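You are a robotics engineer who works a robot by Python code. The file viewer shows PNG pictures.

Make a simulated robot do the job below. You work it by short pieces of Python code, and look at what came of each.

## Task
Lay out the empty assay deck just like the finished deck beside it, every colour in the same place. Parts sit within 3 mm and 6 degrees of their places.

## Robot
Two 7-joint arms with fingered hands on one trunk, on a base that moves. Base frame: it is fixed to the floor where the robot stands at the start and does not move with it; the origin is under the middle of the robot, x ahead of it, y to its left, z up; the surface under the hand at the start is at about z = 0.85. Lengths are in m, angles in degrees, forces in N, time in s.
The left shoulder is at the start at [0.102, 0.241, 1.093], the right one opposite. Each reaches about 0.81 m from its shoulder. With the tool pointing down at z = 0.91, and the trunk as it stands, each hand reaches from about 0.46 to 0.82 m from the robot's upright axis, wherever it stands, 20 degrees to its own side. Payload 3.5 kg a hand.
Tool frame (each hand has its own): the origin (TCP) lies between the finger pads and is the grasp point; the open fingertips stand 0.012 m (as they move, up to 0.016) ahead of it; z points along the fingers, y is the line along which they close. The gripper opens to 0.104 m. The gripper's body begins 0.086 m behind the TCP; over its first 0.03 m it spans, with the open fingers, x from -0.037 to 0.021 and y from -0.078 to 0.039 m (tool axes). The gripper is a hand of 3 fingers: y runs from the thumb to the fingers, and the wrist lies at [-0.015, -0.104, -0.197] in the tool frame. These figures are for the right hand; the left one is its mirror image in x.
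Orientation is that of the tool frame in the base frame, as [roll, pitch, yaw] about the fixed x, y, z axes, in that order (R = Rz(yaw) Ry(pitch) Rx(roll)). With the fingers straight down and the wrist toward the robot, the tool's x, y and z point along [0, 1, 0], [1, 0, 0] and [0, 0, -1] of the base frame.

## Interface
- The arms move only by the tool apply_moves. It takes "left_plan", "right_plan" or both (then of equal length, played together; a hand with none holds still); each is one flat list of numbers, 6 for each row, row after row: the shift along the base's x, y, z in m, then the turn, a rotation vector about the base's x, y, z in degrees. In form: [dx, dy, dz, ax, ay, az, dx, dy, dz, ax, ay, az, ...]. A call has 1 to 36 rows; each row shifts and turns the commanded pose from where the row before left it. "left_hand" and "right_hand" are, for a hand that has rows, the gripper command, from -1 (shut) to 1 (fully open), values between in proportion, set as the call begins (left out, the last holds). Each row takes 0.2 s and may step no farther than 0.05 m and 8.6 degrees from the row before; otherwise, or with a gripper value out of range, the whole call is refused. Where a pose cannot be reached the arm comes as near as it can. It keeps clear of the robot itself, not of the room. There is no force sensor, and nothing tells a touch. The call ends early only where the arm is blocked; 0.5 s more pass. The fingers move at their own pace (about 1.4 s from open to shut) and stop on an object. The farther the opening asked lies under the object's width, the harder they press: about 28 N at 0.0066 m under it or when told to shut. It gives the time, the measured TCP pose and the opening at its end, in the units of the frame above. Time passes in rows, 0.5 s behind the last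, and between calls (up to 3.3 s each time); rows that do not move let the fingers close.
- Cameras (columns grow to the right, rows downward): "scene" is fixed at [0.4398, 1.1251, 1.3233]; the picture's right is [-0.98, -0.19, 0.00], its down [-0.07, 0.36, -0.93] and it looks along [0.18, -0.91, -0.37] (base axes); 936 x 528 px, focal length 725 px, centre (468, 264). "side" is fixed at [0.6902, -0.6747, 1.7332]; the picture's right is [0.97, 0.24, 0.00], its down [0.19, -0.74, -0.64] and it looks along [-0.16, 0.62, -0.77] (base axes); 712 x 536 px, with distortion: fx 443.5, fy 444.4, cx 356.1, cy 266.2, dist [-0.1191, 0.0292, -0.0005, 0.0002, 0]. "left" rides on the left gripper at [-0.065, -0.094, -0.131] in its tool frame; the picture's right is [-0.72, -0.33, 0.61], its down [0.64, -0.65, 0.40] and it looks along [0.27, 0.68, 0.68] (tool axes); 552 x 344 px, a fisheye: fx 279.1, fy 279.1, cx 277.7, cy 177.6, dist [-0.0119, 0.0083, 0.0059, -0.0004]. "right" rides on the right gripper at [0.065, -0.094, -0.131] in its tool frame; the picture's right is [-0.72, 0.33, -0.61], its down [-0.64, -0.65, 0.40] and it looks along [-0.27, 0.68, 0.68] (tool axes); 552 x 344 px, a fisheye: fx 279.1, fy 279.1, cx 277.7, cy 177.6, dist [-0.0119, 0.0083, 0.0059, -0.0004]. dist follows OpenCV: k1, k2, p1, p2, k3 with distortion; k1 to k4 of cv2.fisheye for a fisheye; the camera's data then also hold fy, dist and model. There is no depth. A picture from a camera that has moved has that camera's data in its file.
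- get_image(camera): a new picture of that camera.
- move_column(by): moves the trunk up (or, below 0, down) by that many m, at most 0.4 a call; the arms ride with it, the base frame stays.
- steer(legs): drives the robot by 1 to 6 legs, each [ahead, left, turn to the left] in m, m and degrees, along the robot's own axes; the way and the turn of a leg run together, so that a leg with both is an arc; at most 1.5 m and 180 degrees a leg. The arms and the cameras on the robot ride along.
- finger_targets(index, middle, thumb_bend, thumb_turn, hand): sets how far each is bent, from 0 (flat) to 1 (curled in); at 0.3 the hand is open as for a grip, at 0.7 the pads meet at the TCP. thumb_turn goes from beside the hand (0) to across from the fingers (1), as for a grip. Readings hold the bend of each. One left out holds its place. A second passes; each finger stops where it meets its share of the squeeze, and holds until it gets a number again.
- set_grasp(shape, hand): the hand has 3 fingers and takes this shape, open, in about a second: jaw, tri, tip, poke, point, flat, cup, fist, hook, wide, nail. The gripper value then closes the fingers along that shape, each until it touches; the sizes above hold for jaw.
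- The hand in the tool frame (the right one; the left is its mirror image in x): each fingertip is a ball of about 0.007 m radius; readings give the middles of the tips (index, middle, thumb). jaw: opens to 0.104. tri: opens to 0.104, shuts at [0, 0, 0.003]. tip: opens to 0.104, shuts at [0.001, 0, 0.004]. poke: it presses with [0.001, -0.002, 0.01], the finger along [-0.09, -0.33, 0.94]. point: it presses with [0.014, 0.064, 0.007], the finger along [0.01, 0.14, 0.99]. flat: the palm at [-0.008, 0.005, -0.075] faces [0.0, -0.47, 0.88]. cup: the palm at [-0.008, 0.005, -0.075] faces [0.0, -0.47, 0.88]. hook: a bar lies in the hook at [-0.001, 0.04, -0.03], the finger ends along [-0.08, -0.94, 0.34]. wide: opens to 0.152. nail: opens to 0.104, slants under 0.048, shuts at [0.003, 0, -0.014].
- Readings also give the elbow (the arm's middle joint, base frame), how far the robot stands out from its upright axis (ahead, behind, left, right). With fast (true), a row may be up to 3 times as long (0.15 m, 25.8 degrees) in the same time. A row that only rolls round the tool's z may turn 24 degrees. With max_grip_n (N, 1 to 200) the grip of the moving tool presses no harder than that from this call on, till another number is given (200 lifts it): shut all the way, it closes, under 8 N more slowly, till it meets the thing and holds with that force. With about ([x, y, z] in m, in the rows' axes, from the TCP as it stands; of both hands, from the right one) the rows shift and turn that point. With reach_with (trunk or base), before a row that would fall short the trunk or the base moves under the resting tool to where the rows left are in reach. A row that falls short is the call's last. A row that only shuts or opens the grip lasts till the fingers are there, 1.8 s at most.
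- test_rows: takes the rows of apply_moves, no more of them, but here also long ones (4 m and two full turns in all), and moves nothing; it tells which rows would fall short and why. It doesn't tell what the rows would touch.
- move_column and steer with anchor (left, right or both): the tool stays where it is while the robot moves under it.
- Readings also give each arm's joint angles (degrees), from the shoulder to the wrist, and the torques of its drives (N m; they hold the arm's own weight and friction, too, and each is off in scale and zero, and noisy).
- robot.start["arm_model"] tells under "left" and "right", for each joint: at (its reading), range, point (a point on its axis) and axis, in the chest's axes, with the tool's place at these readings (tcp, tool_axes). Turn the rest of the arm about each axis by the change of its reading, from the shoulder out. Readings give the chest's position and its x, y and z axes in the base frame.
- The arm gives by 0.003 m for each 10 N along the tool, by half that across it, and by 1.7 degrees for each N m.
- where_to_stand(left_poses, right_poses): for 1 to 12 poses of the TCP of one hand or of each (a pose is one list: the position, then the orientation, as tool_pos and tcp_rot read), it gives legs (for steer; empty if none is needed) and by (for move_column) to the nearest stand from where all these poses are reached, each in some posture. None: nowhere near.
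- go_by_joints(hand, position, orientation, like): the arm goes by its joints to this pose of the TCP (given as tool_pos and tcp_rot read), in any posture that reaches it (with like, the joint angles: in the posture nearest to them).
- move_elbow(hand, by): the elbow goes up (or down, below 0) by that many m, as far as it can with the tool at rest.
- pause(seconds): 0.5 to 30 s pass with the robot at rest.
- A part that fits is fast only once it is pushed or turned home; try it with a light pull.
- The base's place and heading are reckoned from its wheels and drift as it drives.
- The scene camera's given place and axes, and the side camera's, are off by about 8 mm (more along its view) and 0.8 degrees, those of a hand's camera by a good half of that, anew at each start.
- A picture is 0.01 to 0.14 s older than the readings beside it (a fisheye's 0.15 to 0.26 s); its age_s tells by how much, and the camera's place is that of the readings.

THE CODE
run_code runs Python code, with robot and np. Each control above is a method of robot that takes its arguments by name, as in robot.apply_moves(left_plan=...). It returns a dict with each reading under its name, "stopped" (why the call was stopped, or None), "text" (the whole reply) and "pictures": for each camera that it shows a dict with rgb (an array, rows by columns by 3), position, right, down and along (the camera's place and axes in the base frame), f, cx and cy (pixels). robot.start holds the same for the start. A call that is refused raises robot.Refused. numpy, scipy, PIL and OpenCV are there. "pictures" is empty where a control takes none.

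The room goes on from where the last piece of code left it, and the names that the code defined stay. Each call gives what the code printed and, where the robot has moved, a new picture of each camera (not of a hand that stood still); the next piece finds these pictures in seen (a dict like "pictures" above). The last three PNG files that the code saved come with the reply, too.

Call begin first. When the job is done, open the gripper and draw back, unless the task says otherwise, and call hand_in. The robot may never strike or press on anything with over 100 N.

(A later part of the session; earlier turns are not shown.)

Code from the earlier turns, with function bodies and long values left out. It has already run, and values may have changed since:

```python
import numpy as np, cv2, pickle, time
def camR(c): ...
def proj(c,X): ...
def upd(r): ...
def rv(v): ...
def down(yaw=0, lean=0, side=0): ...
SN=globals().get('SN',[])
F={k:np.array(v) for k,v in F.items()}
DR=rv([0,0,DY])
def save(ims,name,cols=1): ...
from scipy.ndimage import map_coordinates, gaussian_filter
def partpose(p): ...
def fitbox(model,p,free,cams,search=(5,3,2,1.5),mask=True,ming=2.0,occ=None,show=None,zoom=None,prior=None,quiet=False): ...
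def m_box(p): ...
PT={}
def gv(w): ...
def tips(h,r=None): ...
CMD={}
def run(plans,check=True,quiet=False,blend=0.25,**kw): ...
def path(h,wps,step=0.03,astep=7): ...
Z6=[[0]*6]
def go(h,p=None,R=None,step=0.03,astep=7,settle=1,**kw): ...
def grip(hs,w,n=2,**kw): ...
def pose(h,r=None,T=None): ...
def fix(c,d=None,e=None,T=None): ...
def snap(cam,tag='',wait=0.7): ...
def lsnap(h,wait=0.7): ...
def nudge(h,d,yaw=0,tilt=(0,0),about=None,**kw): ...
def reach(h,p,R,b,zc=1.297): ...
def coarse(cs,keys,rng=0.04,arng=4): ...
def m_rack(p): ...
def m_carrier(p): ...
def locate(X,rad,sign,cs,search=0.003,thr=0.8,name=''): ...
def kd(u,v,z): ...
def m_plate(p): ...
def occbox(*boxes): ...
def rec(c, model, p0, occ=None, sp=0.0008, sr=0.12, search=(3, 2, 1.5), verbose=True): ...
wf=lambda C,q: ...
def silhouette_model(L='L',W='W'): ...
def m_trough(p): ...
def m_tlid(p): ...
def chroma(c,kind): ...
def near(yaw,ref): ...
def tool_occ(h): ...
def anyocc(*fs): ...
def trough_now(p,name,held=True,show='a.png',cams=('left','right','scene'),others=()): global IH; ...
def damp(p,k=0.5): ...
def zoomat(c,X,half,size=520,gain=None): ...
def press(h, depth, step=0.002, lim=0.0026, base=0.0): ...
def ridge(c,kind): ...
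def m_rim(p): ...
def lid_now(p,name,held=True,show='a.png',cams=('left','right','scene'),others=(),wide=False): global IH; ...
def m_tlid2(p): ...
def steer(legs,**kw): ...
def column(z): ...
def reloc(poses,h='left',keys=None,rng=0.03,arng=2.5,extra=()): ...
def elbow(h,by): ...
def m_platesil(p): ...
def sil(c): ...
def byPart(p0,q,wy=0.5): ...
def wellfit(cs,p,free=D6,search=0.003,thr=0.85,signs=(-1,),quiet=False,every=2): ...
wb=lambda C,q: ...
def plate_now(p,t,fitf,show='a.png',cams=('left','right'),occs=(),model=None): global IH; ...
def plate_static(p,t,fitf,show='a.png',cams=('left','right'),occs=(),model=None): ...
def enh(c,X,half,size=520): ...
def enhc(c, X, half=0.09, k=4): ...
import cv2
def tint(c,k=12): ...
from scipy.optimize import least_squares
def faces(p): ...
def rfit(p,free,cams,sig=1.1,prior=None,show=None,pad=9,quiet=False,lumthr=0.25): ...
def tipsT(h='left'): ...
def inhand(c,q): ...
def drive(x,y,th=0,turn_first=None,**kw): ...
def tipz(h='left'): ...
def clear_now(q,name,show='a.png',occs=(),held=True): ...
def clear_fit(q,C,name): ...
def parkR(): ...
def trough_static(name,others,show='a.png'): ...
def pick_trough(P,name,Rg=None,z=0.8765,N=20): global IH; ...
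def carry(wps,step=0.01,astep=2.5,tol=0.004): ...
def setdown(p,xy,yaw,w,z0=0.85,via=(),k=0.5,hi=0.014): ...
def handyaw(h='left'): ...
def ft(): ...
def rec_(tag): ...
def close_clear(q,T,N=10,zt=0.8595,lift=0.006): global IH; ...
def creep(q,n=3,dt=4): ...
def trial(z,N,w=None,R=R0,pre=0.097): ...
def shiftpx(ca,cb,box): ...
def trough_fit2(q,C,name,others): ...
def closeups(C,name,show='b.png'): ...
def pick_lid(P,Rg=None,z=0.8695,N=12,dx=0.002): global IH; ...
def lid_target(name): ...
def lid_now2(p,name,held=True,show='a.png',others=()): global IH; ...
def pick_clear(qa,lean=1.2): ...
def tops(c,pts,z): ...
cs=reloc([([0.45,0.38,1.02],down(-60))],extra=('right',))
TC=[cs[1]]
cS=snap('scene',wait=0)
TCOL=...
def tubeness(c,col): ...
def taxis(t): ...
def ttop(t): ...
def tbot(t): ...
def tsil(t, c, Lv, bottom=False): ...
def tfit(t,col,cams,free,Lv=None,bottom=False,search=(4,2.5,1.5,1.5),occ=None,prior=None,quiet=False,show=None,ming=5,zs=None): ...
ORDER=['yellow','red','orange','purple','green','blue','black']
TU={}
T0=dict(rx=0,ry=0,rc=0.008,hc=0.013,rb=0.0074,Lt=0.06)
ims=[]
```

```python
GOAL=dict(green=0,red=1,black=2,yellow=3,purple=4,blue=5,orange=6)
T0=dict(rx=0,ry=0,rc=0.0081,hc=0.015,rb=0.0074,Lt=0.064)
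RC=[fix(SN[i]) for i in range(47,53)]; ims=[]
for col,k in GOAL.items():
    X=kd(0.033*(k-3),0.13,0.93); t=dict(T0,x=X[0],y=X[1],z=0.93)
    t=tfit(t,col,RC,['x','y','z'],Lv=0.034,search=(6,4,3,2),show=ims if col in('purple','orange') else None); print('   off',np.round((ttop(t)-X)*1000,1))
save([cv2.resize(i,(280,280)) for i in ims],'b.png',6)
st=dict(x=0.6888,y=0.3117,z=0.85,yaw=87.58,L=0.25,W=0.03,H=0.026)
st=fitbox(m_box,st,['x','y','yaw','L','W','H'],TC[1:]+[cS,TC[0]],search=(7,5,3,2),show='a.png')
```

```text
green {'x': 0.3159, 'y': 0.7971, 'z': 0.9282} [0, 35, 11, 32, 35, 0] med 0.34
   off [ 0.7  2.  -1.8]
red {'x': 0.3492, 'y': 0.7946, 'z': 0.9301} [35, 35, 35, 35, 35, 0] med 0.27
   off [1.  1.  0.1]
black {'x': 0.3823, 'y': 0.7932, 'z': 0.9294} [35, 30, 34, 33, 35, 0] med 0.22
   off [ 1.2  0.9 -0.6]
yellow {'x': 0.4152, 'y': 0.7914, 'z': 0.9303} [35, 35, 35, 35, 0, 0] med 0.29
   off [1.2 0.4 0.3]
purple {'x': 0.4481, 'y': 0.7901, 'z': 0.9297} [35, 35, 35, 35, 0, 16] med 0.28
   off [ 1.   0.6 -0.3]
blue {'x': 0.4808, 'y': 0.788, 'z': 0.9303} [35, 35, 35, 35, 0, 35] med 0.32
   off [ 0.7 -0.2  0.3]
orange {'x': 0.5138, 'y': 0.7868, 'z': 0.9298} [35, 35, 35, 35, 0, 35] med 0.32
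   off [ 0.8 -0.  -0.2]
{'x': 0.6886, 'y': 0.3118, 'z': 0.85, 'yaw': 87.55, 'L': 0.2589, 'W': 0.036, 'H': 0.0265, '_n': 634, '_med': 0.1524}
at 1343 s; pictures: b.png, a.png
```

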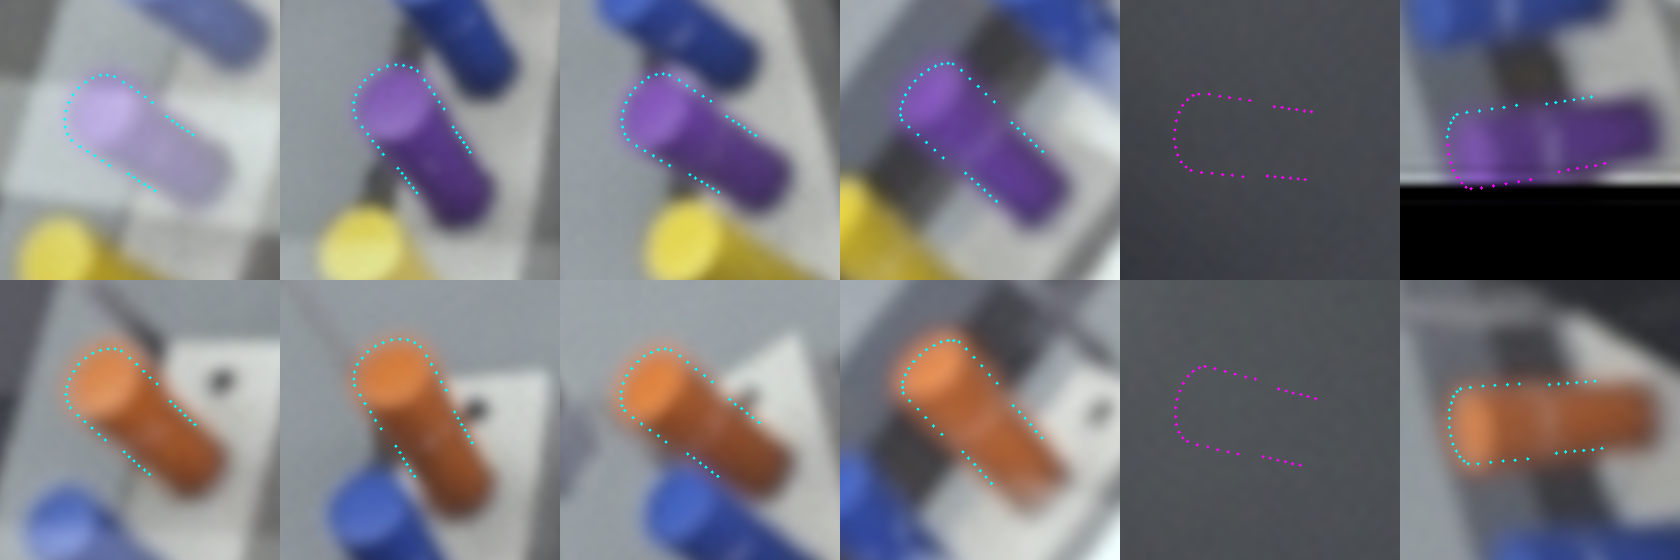

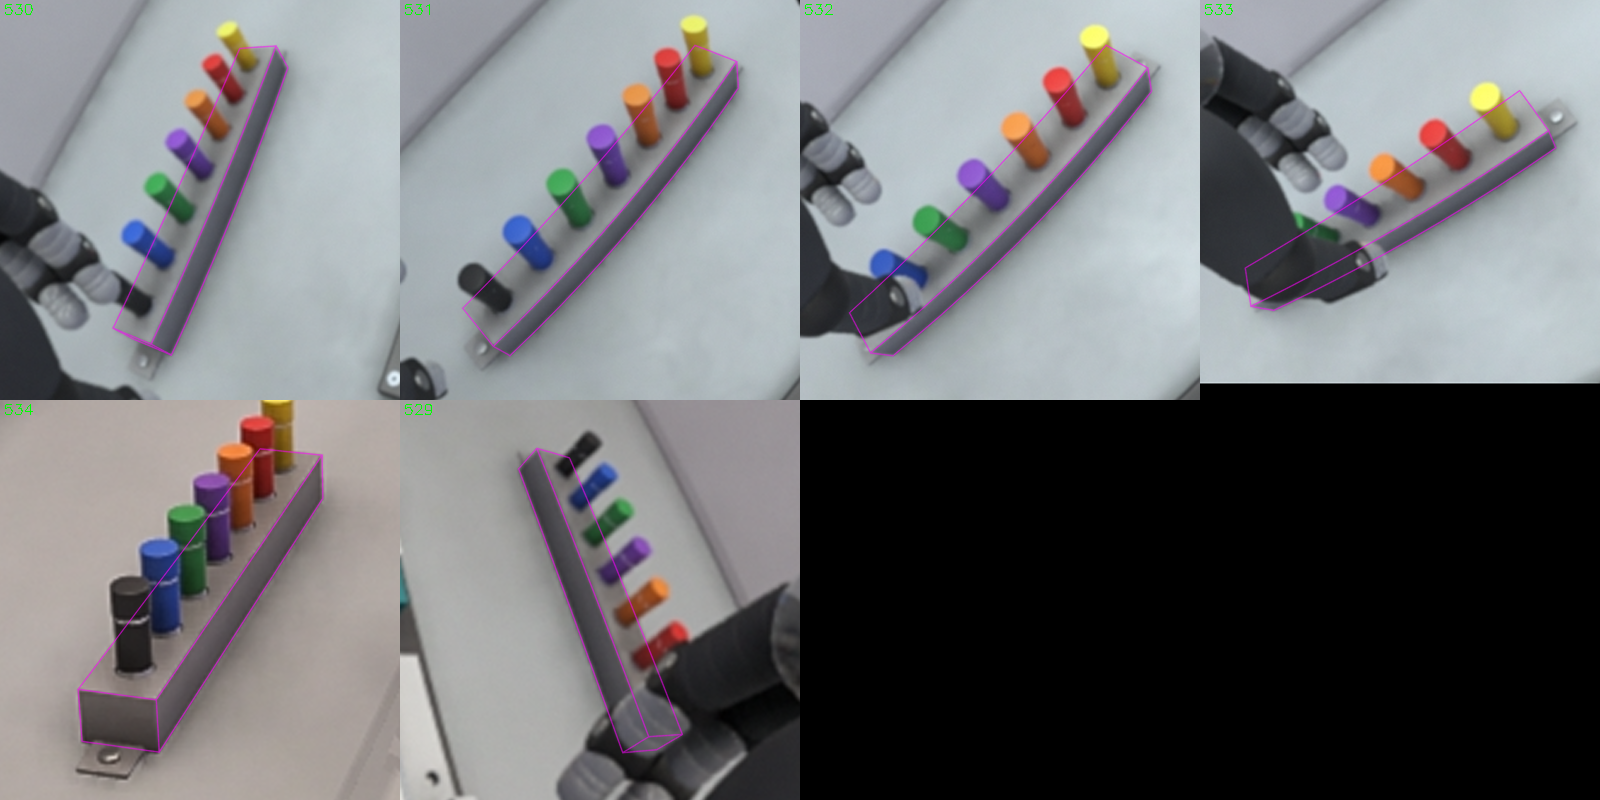

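```python
for i,col in enumerate(ORDER): TU[col]=dict(T0,x=0.6887+(i-3)*0.00152,y=0.3117+(i-3)*0.0359,z=0.9187)
PT['stand']=dict(st,rx=0,ry=0)
GX,GY=0.0015,0.0004
def intool(X,h='left'):
    p,R=pose(h); return (np.asarray(X)-p)@R
def tube_approach(col,yaw=-2.4,zg=0.913,w=0.036,show='a.png'):
    t=TU[col]; R=down(yaw); X=ttop(t); p=X-R@[GX,GY,0]
    run({'left':path('left',[([p[0],p[1],max(0.97,min(CMD['left'][0][2],1.0))],R),([p[0],p[1],0.945],R)],0.03,7)+Z6},left_hand=gv(w),quiet=True)
    go('left',[p[0],p[1],zg+0.014],R,step=0.01,quiet=True,blend=0)
    c=lsnap('left'); f=tfit(t,col,[c],['x','y'],Lv=0.038,search=(5,3,2),prior=dict(x=0.003,y=0.003)); e=intool(ttop(f)); print('  in tool',np.round(e*1000,1))
    d=(ttop(f)-X)*0.7; d[2]=0
    assert np.linalg.norm(d)<0.004
    go('left',[p[0]+d[0],p[1]+d[1],zg],R,step=0.005,blend=0)
    c=lsnap('left'); ims=[]; f=tfit(t,col,[c],['x','y'],Lv=0.038,search=(5,3,2),prior=dict(x=0.003,y=0.003),show=ims); print('  in tool',np.round(intool(ttop(f))*1000,1),*ft())
    cs_=snap('scene',wait=0); cr=lsnap('right',0); save(ims+[zoomat(k,X,0.04,400) for k in(cs_,cr)],show,3); return f
f=tube_approach('yellow')
```

```text
yellow {'x': 0.6852, 'y': 0.2026} [29] med 0.29
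  in tool [-0.2  1.5  7.2]
l p [0.6873, 0.1569, 0.9126] [-179.9, 0.0, 83.9] w 0.037 err [-0.3 -0.4 -0.4] [ 0.    0.1  -0.01] q [80, 12, -74, 46, 48, -56, 37]
yellow {'x': 0.6837, 'y': 0.2023} [22] med 0.29
  in tool [ 1.1 -0.5 -5.8] 0.037 [[-6.0, 24.3, 3.4], [10.4, 25.5, 3.6], [-0.1, -26.2, 3.3]] [0.56, 0.57, 0.56, 1.0]
at 1348 s; pictures: scene, left, side, a.png
```

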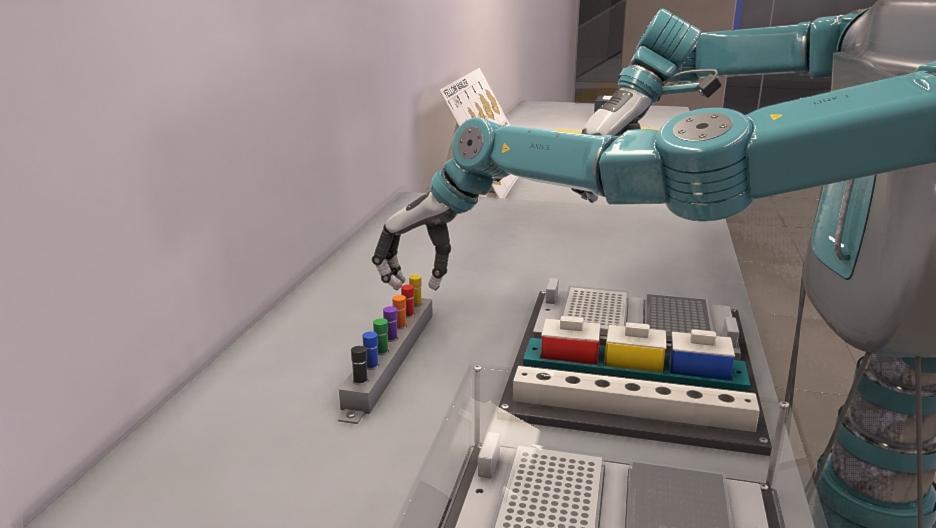

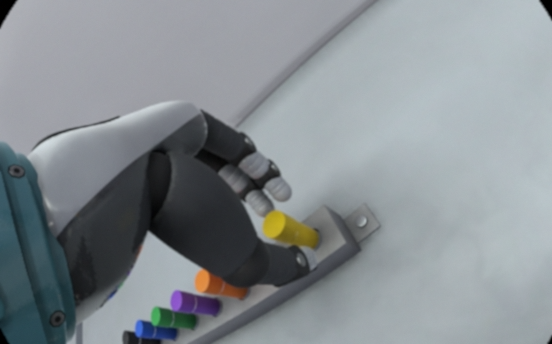

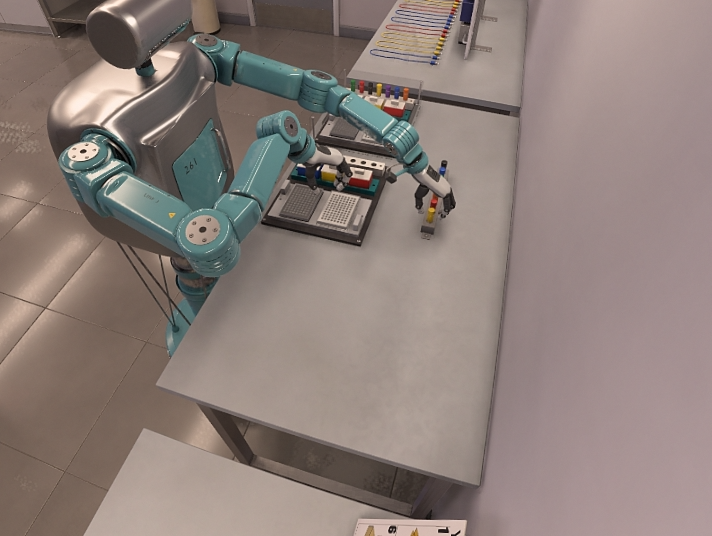

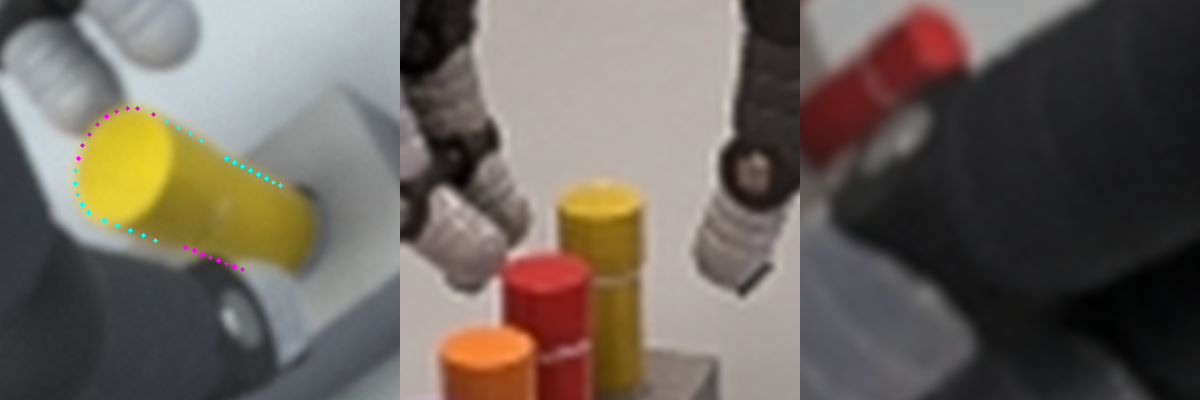

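```python
grip('left',None,n=5,max_grip_n=8); print(*ft())
go('right',[0.43,0.07,1.03],down(32),quiet=True)
c=lsnap('left'); cs_=snap('scene',wait=0); cr=lsnap('right',0); X=ttop(TU['yellow'])
save([zoomat(k,X-[0,0,0.015],0.04,500) for k in(c,cs_,cr)],'a.png',3); print(*ft())
```

```text
l p [0.6873, 0.1569, 0.9127] [-179.9, 0.0, 83.9] w 0.0095 err [-0.3 -0.4 -0.3] [ 0.    0.1  -0.01] q [80, 12, -74, 46, 48, -56, 37]
0.0095 [[-6.2, 11.2, 3.9], [10.8, 12.7, 3.8], [0.2, -13.0, 2.9]] [0.68, 0.66, 0.66, 1.0]
0.0095 [[-6.2, 10.5, 2.6], [12.7, 11.9, 4.1], [0.2, -13.0, 2.9]] [0.68, 0.66, 0.66, 1.0]
at 1351 s; pictures: scene, right, left, side, a.png
```

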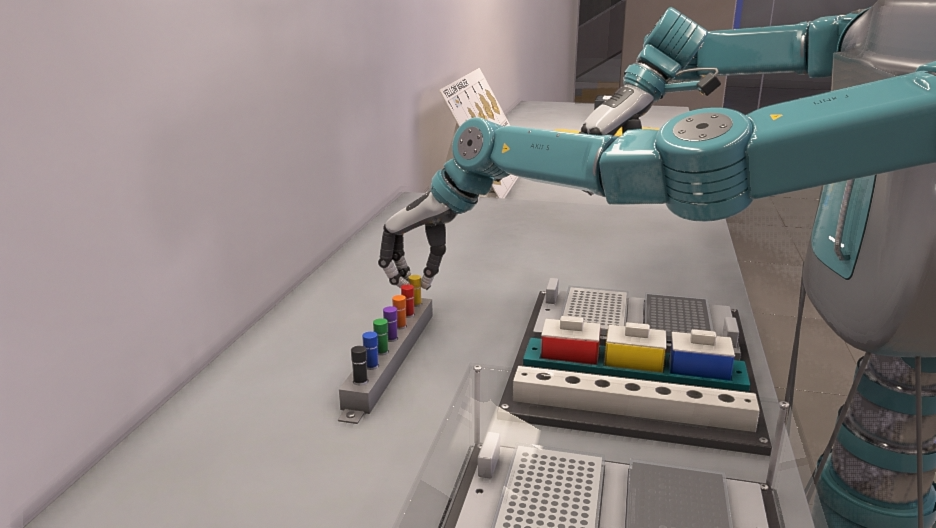

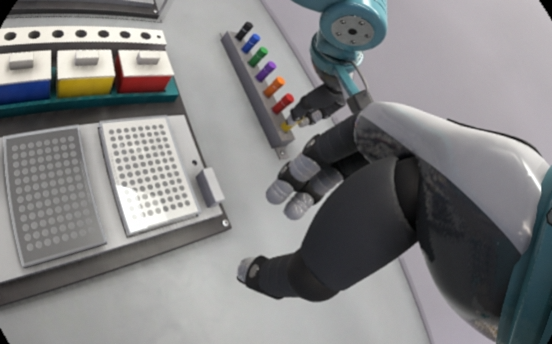

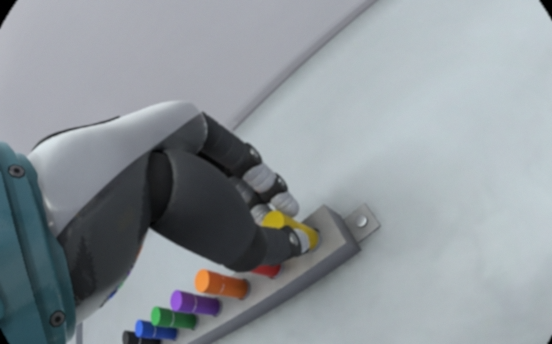

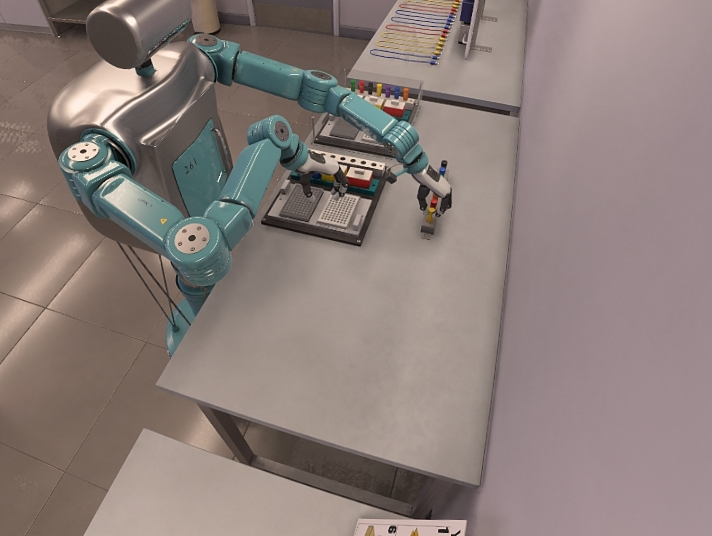

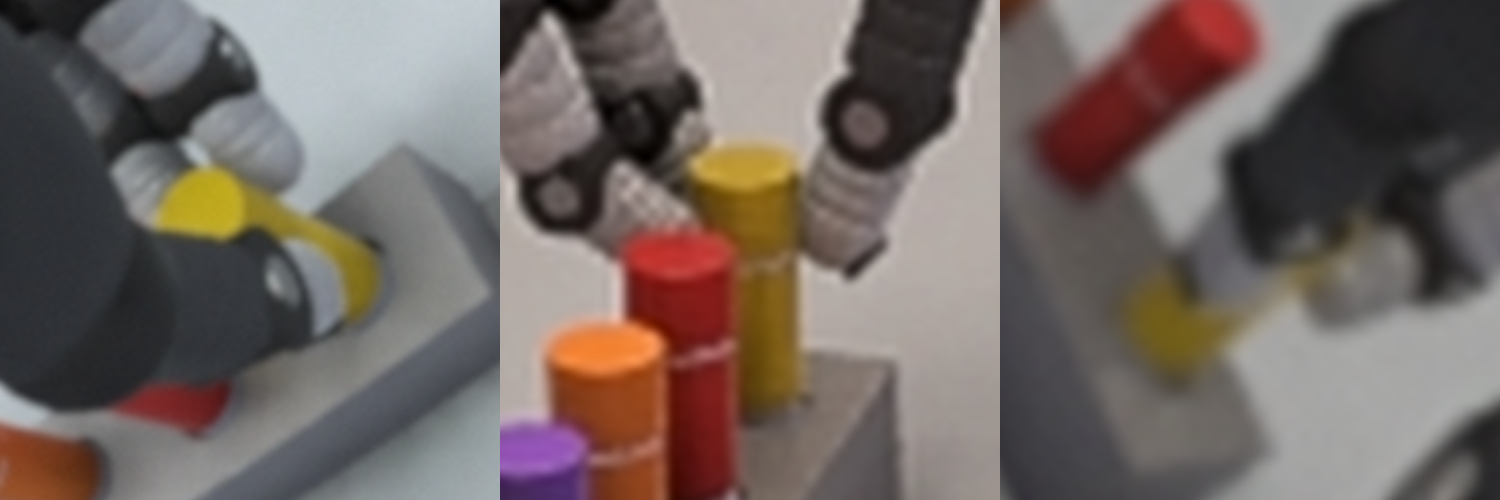

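```python
nudge('left',[0,0,0.014],step=0.004); upd(robot.pause(seconds=2)); print(*ft())
A=[lsnap('left'),snap('scene',wait=0),lsnap('right',0)]
nudge('left',[0,0,0.02],step=0.005); print(*ft())
B=[lsnap('left'),snap('scene',wait=0),lsnap('right',0)]
save([zoomat(k,X-[0,0,0.015],0.045,500) for k in A]+[zoomat(k,X-[0,0,0.0],0.05,500) for k in B],'a.png',3); print(*ft())
```

```text
l p [0.6869, 0.156, 0.9273] [-180.0, 0.0, 83.9] w 0.0094 err [-0.7 -1.4  0.3] [ 0.    0.   -0.01] q [81, 13, -73, 48, 49, -58, 37]
0.0108 [[-5.9, 11.0, 4.2], [10.5, 11.8, 3.7], [0.2, -13.0, 2.9]] [0.68, 0.66, 0.65, 1.0]
l p [0.6872, 0.1585, 0.9476] [-179.9, 0.1, 83.9] w 0.01 err [-0.5  1.2  0.6] [-0.1   0.1  -0.01] q [84, 13, -75, 49, 51, -60, 38]
0.01 [[-5.1, 9.7, 3.6], [11.9, 12.2, 4.1], [-0.3, -13.7, 3.4]] [0.68, 0.67, 0.66, 1.0]
0.01 [[-5.1, 9.7, 3.6], [11.9, 12.2, 4.1], [-0.3, -13.7, 3.4]] [0.68, 0.67, 0.66, 1.0]
at 1358 s; pictures: scene, left, side, a.png
```

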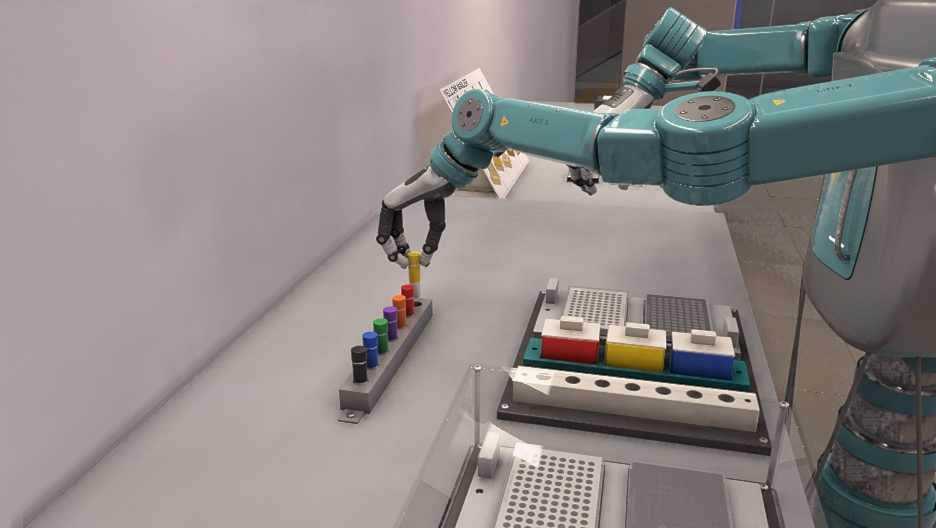

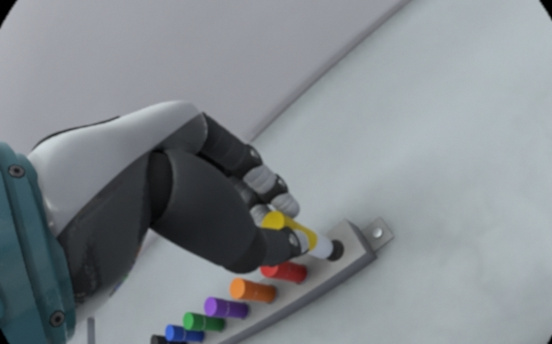

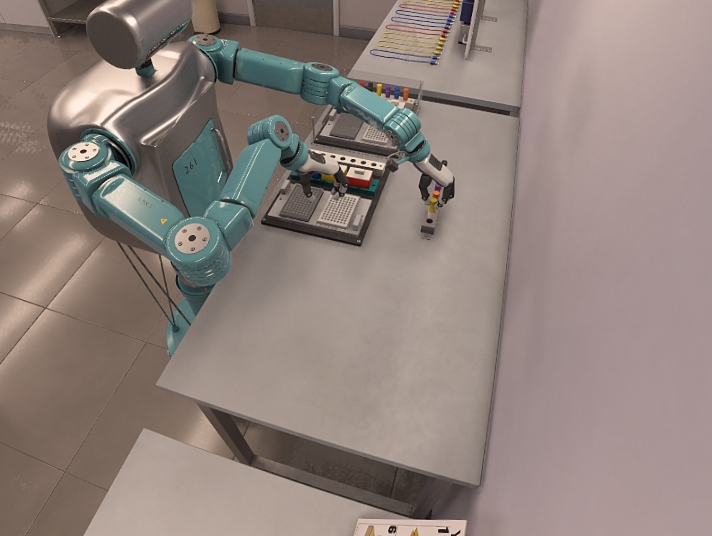

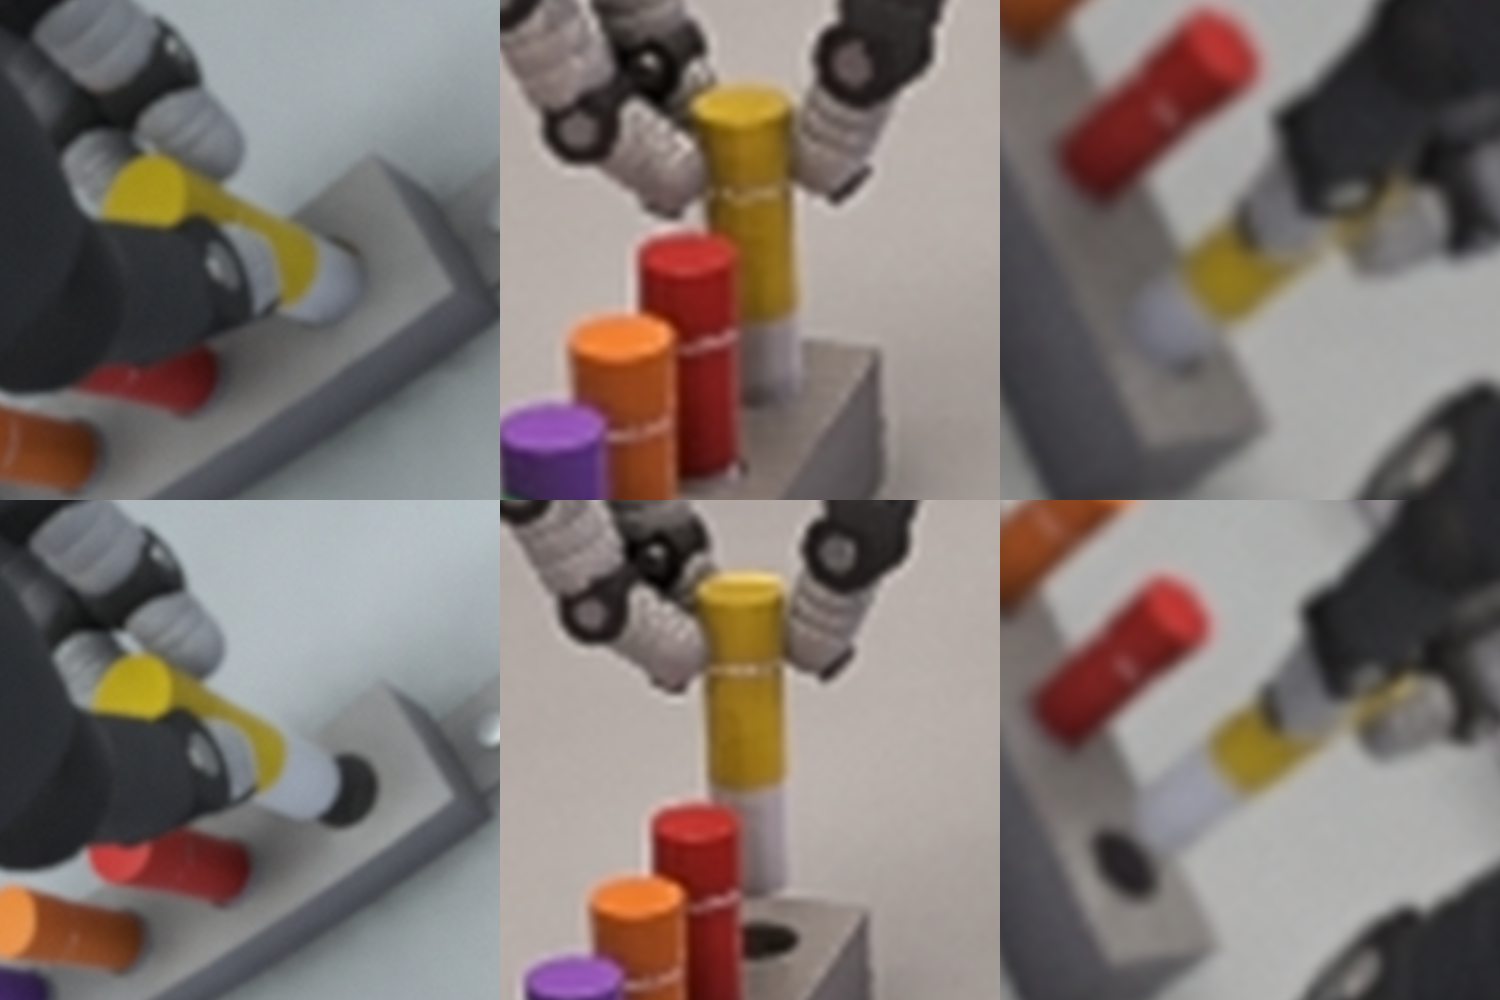

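```python
def tsil(t,c,Lv,bottom=False):
    T=ttop(t); a=taxis(t); o=c['position']; d=o-T; e1=d-a*(d@a); D=np.linalg.norm(e1); e1/=D; e2=np.cross(a,e1); P=[];Q=[];K=[]
    def arc(h,r,ths,k):
        for th in np.radians(ths): P.append(T+a*h+r*(np.cos(th)*e1+np.sin(th)*e2)); Q.append(-np.sin(th)*e1+np.cos(th)*e2); K.append(k)
    arc(0,t['rc'],np.linspace(100,260,13),0)
    for s in (1,-1):
        for h,r,k in [(h,t['rc'],1) for h in np.linspace(0.0015,0.013,5)]+[(h,t['rb'],2) for h in np.arange(0.020,min(Lv,0.040)-0.001,0.0022)]+[(h,t.get('rg',0.0073),4) for h in np.arange(0.046,min(Lv,0.064)-0.001,0.0022)]:
            th=np.arccos(r/D)*s; P.append(T+a*h+r*(np.cos(th)*e1+np.sin(th)*e2)); Q.append(a); K.append(k)
    if Lv>0.045: arc(t.get('hs',0.042),t['rb'],np.linspace(-60,60,9),5)
    if bottom: arc(t['Lt'],t.get('rg',0.0073),np.linspace(-75,75,11),3)
    return np.array(P),np.array(Q),np.array(K)
THM=np.zeros((344,552),np.uint8); cv2.fillPoly(THM,[np.array([(0,140),(150,150),(215,180),(246,208),(257,223),(290,225),(306,232),(312,248),(297,258),(262,266),(240,275),(215,264),(150,240),(80,344),(0,344)],np.int32)],1); THM=cv2.dilate(THM,np.ones((3,3),np.uint8))
def tfit(t,col,cams,free,Lv=None,bottom=False,search=(4,2.5,1.5,1.5),occ=None,prior=None,quiet=False,show=None,ming=5,zs=None,t0=None):
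    t=dict(t); t0=dict(t0 or t); FI=[tubeness(c,col) for c in cams]; GI=[gaussian_filter(c['rgb'].astype(np.float32),(0.4,0.4,0)) for c in cams]; sc={k:(1.0 if k in('rx','ry') else 0.001) for k in free}
    for sr in search:
        O=[]; L=Lv if Lv else (t['z']-zs if zs else t['Lt'])
        for c,f,gi in zip(cams,FI,GI):
            P,Q,K=tsil(t,c,L,bottom); uv=proj(c,P); tg=proj(c,P+Q*1e-4)-uv; n=np.stack([tg[:,1],-tg[:,0]],1); n/=np.linalg.norm(n,axis=1)[:,None]
            a=taxis(t); h=(P-ttop(t))@a; h=np.where(K==0,0.003,np.where((K==3)|(K==5),h-0.003,h)); ctr=ttop(t)+h[:,None]*a; n*=np.sign(((uv-proj(c,ctr))*n).sum(1))[:,None]
            s=np.arange(-sr-0.75,sr+0.76,0.25); S=uv[:,None]+n[:,None]*s[None,:,None]; mc=lambda im:map_coordinates(im,[S[...,1],S[...,0]],order=3,mode='nearest')
            pr=mc(f); g=-(pr[:,4:]-pr[:,:-4]); gr=(K==3)|(K==4)
            if gr.any():
                pg=np.stack([mc(gi[...,k]) for k in range(3)],-1); g2=np.linalg.norm(pg[:,4:]-pg[:,:-4],axis=-1); g[gr]=g2[gr]
            ss=s[2:-2]; j=g.argmax(1); ok=(j>0)&(j<len(ss)-1)&(g.max(1)>np.where(gr,9,ming)); j=np.clip(j,1,len(ss)-2); i=np.arange(len(j))
            den=g[i,j-1]-2*g[i,j]+g[i,j+1]; off=ss[j]+0.25*0.5*(g[i,j-1]-g[i,j+1])/np.where(den<0,den,-1)
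            H,W=f.shape; ok&=(uv[:,0]>5)&(uv[:,0]<W-5)&(uv[:,1]>5)&(uv[:,1]<H-5)
            if c.get('mask') is not None: ok&=np.asarray(c['mask'])[np.clip(uv[:,1].astype(int),0,H-1),np.clip(uv[:,0].astype(int),0,W-1)]==0
            if occ: ok&=~occ(c,P)
            if (ok&~gr).any(): ok&=gr|(g.max(1)>0.3*np.median(g.max(1)[ok&~gr]))
            O.append((c,ok,uv+n*off[:,None],n,K))
        def mk(x): return dict(t,**{k:float(t[k]+v*sc[k]) for k,v in zip(free,x)})
        def res(x):
            q=mk(x); r=[((proj(c,tsil(q,c,L,bottom)[0])-m)*n).sum(1)[ok]/0.3 for c,ok,m,n,K in O]
            if prior: r.append(np.array([(q[k]-t0[k])/prior[k]*2 for k in free if k in prior]))
            return np.concatenate(r)
        if sum(o[1].sum() for o in O)<6: print('too few'); return t
        if free: s_=least_squares(res,np.zeros(len(free)),loss='soft_l1'); t=mk(s_.x); r=s_.fun
        else: r=res([])
    t['_n']=[int(o[1].sum()) for o in O]; t['_med']=float(np.median(np.abs(r))*0.3)
    if not quiet: print(col,{k:round(t[k],2 if k in('rx','ry') else 4) for k in free},t['_n'],'med %.2f'%t['_med'])
    if show is not None:
        for c,ok,m,n,K in O:
            X=ttop(t)+taxis(t)*L*0.6; half=max(0.03,L*0.62); size=500; im=zoomat(c,X,half,size); u0=proj(c,X); s=size/2/(half/np.linalg.norm(X-c['position'])*c['f'])
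            for p_,k in zip(proj(c,tsil(t,c,L,bottom)[0]),ok): cv2.circle(im,tuple(int(v) for v in (p_-u0)*s+size/2),2,(0,255,255) if k else (255,0,255),-1)
            show.append(im)
    return t
def tipocc(h='left'):
    p,R=pose(h); T=tips(h); segs=[(t,t+R@[0,sg*0.018,-0.022],0.009) for t,sg in zip(T,(1,1,-0.6))]+[(t+R@[0,sg*0.018,-0.022],t+R@[0,sg*0.03,-0.06],0.012) for t,sg in zip(T,(1,1,-0.6))]
    def f(c,X):
        out=np.zeros(len(X),bool)
        if c['cam']==h: return out
        o=c['position']; D=X-o; L=np.linalg.norm(D,axis=1); D=D/L[:,None]
        for a,b,r in segs:
            for s_ in np.linspace(0,1,7):
                q=a+(b-a)*s_-o; t=D@q; out|=(t<L+0.004)&((q@q-t*t)<r*r)
        return out
    return f
def tubeocc(ts):
    def f(c,X):
        out=np.zeros(len(X),bool); o=c['position']; D=X-o; L=np.linalg.norm(D,axis=1); D=D/L[:,None]
        for t in ts:
            for h in np.arange(0.004,0.045,0.004):
                q=ttop(t)+taxis(t)*h-o; s=D@q; out|=(s<L)&((q@q-s*s)<0.0098**2)
        return out
    return f
B[0]['mask']=THM
T5=['x','y','z','rx','ry']; ims=[]
t=dict(TU['yellow'],z=0.9187+0.034,Lt=0.066,hs=0.042,rg=0.0073)
oc=anyocc(tipocc(),tubeocc([TU[k] for k in ORDER[1:]]))
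t=tfit(t,'yellow',B,T5+['Lt','hs','rg'],Lv=0.066,bottom=True,occ=oc,show=ims); save(ims,'a.png',3)
print(np.round(intool(ttop(t))*1000,1),np.round(intool(tbot(t))*1000,1))
```

```text
yellow {'x': 0.6851, 'y': 0.2049, 'z': 0.9541, 'rx': 1.16, 'ry': 0.3, 'Lt': 0.0625, 'hs': 0.0397, 'rg': 0.0081} [50, 56, 40] med 0.30
[ 2.1  1.  -6.5] [ 3.3  0.7 56. ]
at 1358 s; pictures: a.png
```

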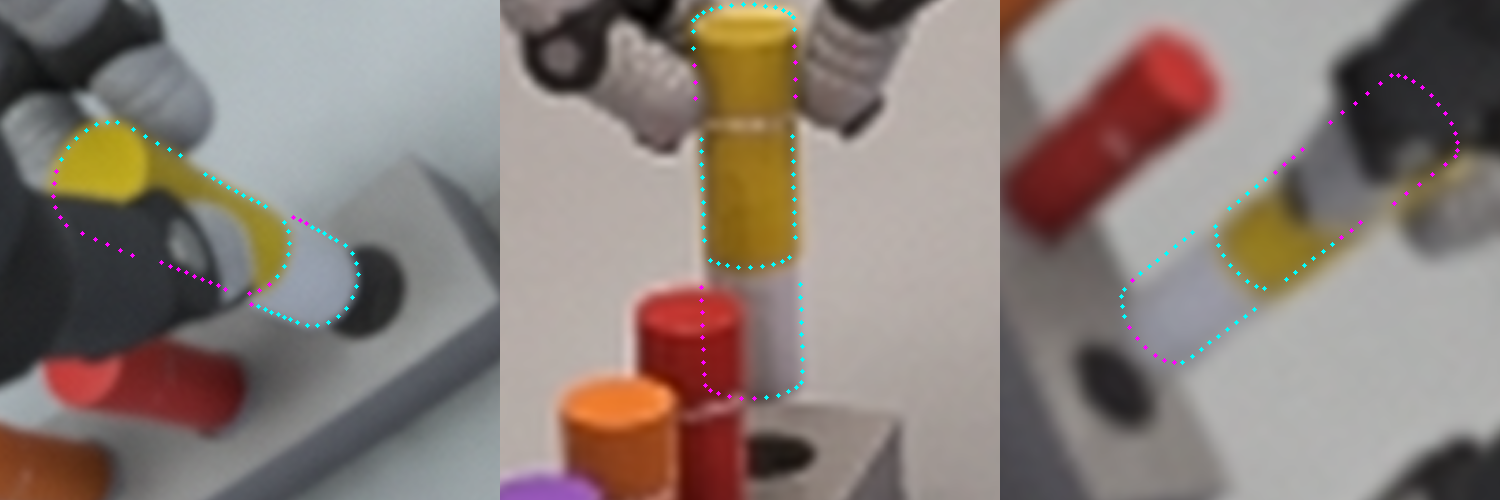

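```python
T0=dict(rx=0,ry=0,rc=0.0081,hc=0.015,rb=0.0075,Lt=0.063,hs=0.040,rg=0.0075)
for col in ORDER: TU[col].update({k:v for k,v in T0.items() if k not in('rx','ry')})
def t_store(c,t):
    A=camR(c); return A@(ttop(t)-c['position']),A@taxis(t)
def t_make(t,X,a): return dict(t,x=X[0],y=X[1],z=X[2],rx=float(np.degrees(np.arcsin(a[1]))),ry=float(np.degrees(-np.arcsin(a[0]))))
def t_load(c,t,S):
    A=camR(c); return t_make(t,A.T@S[0]+c['position'],A.T@S[1])
def t_tool(t): p,R=pose('left'); return (ttop(t)-p)@R,taxis(t)@R
t=dict(t,Lt=0.063,hs=0.040,rg=0.0075)
t=tfit(t,'yellow',B[:1],T5,Lv=0.066,bottom=True,prior=dict(x=0.0007,y=0.0007,z=0.0007,rx=1,ry=1)); TS=t_store(B[0],t); TT=t_tool(t); print(TT)
def t_over(k,TT,gap,yaw=-92.4):
    R=down(yaw); b=TT[0]+TT[1]*0.063; return F['H%d'%k]+[0,0,gap]-R@b,R
p_,R_=t_over(3,TT,0.012); pc=CMD['left'][0].copy()
carry([([pc[0]-0.03,pc[1],0.96],None),([0.58,0.30,1.0],down(-45)),([p_[0],p_[1],1.0],R_),(p_,R_)],step=0.015,astep=4)
go('right',[0.41,0.14,1.03],down(42))
print(*ft())
```

```text
yellow {'x': 0.685, 'y': 0.2049, 'z': 0.9549, 'rx': 0.94, 'ry': 1.06} [51] med 0.27
(array([ 0.0021,  0.0009, -0.0073]), array([ 0.0156, -0.0175,  0.9997]))
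l p [0.6571, 0.1596, 0.9597] [179.9, 0.1, 84.0] w 0.01 err [-0.6  0.3 -0.3] [-0.1  -0.1   0.09] q [83, 20, -75, 65, 48, -66, 45]
l p [0.5894, 0.262, 0.9998] [180.0, -0.4, 41.0] w 0.0126 err [-0.3 -0.3 -0.2] [ 0.28 -0.28 -0.31] q [81, 45, -67, 81, 86, -63, -15]
l p [0.4002, 0.3682, 0.9997] [-179.9, 0.4, -6.0] w 0.0108 err [ 0.3  1.2 -0.3] [0.12 0.4  0.09] q [68, 74, -58, 103, 117, -80, -67]
l p [0.399, 0.3679, 0.9553] [-179.8, 0.1, -6.0] w 0.0109 err [-0.9  0.8 -0.9] [0.2  0.09 0.09] q [62, 73, -60, 102, 115, -75, -71]
r p [0.4088, 0.1128, 1.03] [-179.8, 0.1, 128.2] w 0.0395 err [-1.  -0.8  0. ] [-0.21  0.08 -0.11] q [89, 14, -80, 111, -123, 78, -126]
0.0109 [[-5.8, 10.0, 2.6], [11.3, 12.5, 4.4], [-0.8, -13.2, 3.7]] [0.69, 0.67, 0.66, 1.0]
at 1367 s; pictures: scene, right, left, side
```

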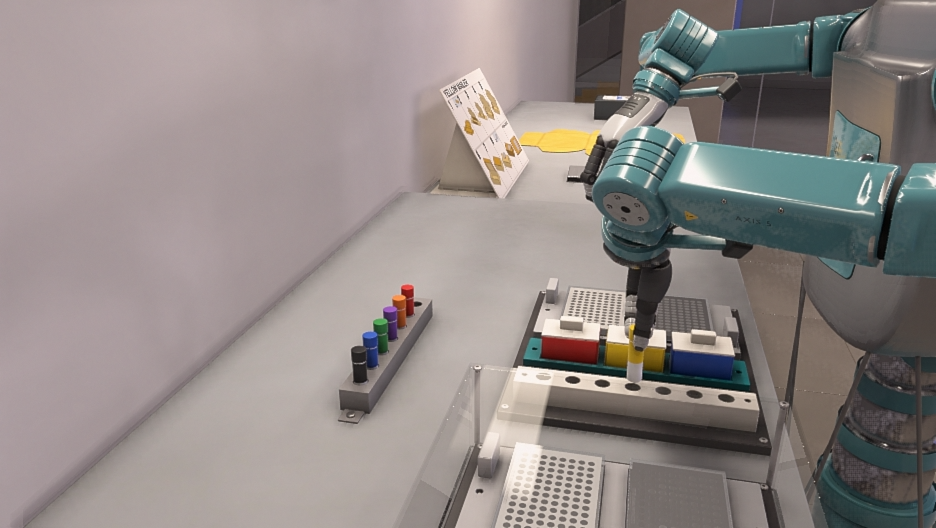

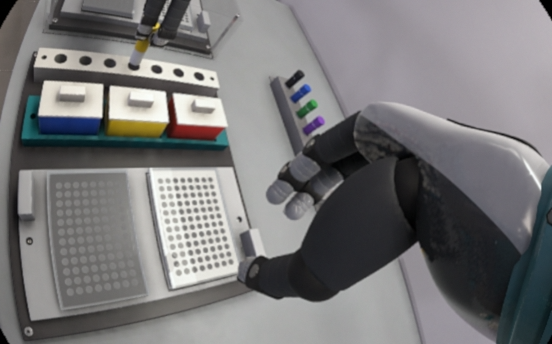

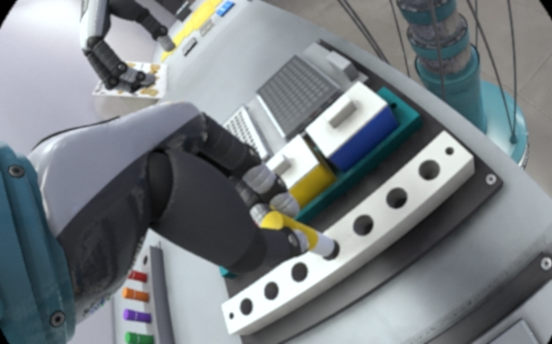

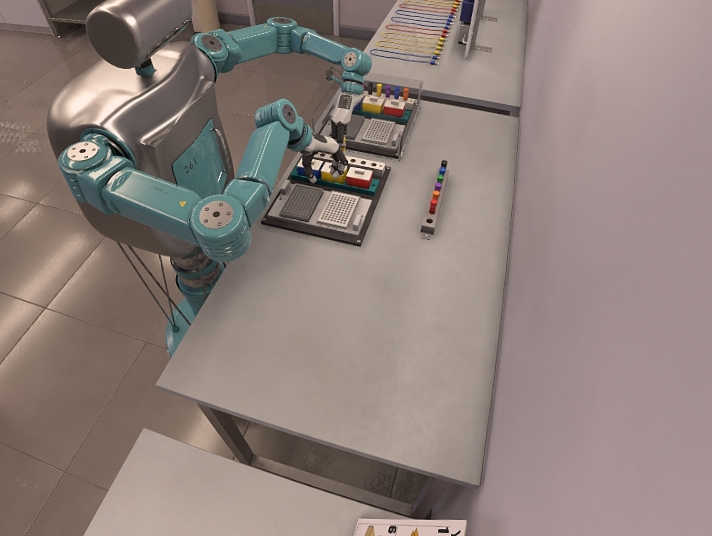

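```python
def HOLE(k):
    t,R=partpose(PT['rack']); return t+R@[0.033*(k-3),0,PT['rack']['H']]
PLACED={}
def longocc(t,L=0.066,r=0.0105):
    def f(c,X):
        out=np.zeros(len(X),bool); o=c['position']; D=X-o; Ln=np.linalg.norm(D,axis=1); D=D/Ln[:,None]
        for h in np.arange(0.003,L,0.003):
            q=ttop(t)+taxis(t)*h-o; s=D@q; out|=(s<Ln+0.01)&((q@q-s*s)<r*r)
        return out
    return f
def tube_now(col,t,show='a.png',held=True,PR=dict(x=0.001,y=0.001,z=0.001,rx=2,ry=2),per=False):
    k=GOAL[col]; H=HOLE(k)
    C=[lsnap('left'),snap('scene',wait=0),lsnap('right',0)]
    if held: t=t_load(C[0],t,TS)
    oth=[v for kk,v in PLACED.items() if kk!=col]
    oc=anyocc(longocc(t),tool_occ('left'),*[longocc(v,0.045) for v in oth])
    C=[rec(c,m_rack,PT['rack'],oc,verbose=per) for c in C]
    if held: t=t_load(C[0],t,TS); C[0]['mask']=THM
    tp=t; L=min(0.066,t['z']-H[2]); bt=L>0.062
    oc=anyocc(tipocc(),tubeocc(oth)); ims=[]
    t=tfit(t,col,C,T5,Lv=L,bottom=bt,occ=oc,show=ims,prior=PR if held else None,search=(3,2,1.5),quiet=True)
    def rep(t,n):
        b=(tbot(t)-H)@DR*1000; a=taxis(t)@DR; e=(ttop(t)+taxis(t)*(t['z']-H[2])/-taxis(t)[2]-H)@DR*1000
        print('  %s end u %.2f v %.2f z %.2f | at rim u %.2f v %.2f | top z %.4f | lean(end) u %.1f v %.1f deg'%(n,*b,e[0],e[1],t['z'],np.degrees(a[0]),np.degrees(a[1])),t.get('_n'),'%.2f'%t.get('_med',0))
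    if held: rep(tp,'pred')
    rep(t,'fit ')
    if per:
        for c in C: rep(tfit(t,col,[c],T5,Lv=L,bottom=bt,occ=oc,prior=dict(x=0.001,y=0.001,z=0.0003,rx=2,ry=2),search=(2,1.5),quiet=True),c['cam'][:4])
    o2=[]
    for c in C:
        im=zoomat(c,H+[0,0,0.006],0.022,500); u0=proj(c,H+[0,0,0.006]); s=250/(0.022/np.linalg.norm(H+[0,0,0.006]-c['position'])*c['f']); a=np.linspace(0,6.283,36)
        for p_ in proj(c,H+0.0082*np.stack([np.cos(a),np.sin(a),0*a],1)): cv2.circle(im,tuple(int(v) for v in (p_-u0)*s+250),1,(0,255,0),-1)
        o2.append(im)
    save(ims+o2,show,3); return t,C
t,C=tube_now('yellow',t,per=True)
```

```text
rec left [-0.3  0.1  1.4] [ 0.   -0.01  0.06] n 340 med 0.10
  rec scene [-0.3 -0.4  0.2] [ 0.01 -0.   -0.13] n 352 med 0.08
  rec right [ 0.1  0.9 -0. ] [ 0.   -0.    0.06] n 350 med 0.12
  pred end u 0.25 v 0.62 z 10.64 | at rim u 0.39 v 0.84 | top z 0.9628 | lean(end) u 0.7 v 1.2 deg [51] 0.27
  fit  end u -1.01 v -0.75 z 9.64 | at rim u -1.23 v -0.58 | top z 0.9618 | lean(end) u -1.3 v 1.0 deg [49, 47, 44] 0.32
  left end u -1.25 v -0.54 z 9.66 | at rim u -1.48 v -0.33 | top z 0.9619 | lean(end) u -1.4 v 1.2 deg [51] 0.21
  scen end u -0.99 v -0.80 z 9.69 | at rim u -1.30 v -0.62 | top z 0.9619 | lean(end) u -1.8 v 1.1 deg [46] 0.35
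  righ end u -0.93 v -1.63 z 9.74 | at rim u -1.17 v -1.87 | top z 0.9619 | lean(end) u -1.4 v -1.4 deg [44] 0.16
at 1368 s; pictures: scene, side, a.png
```

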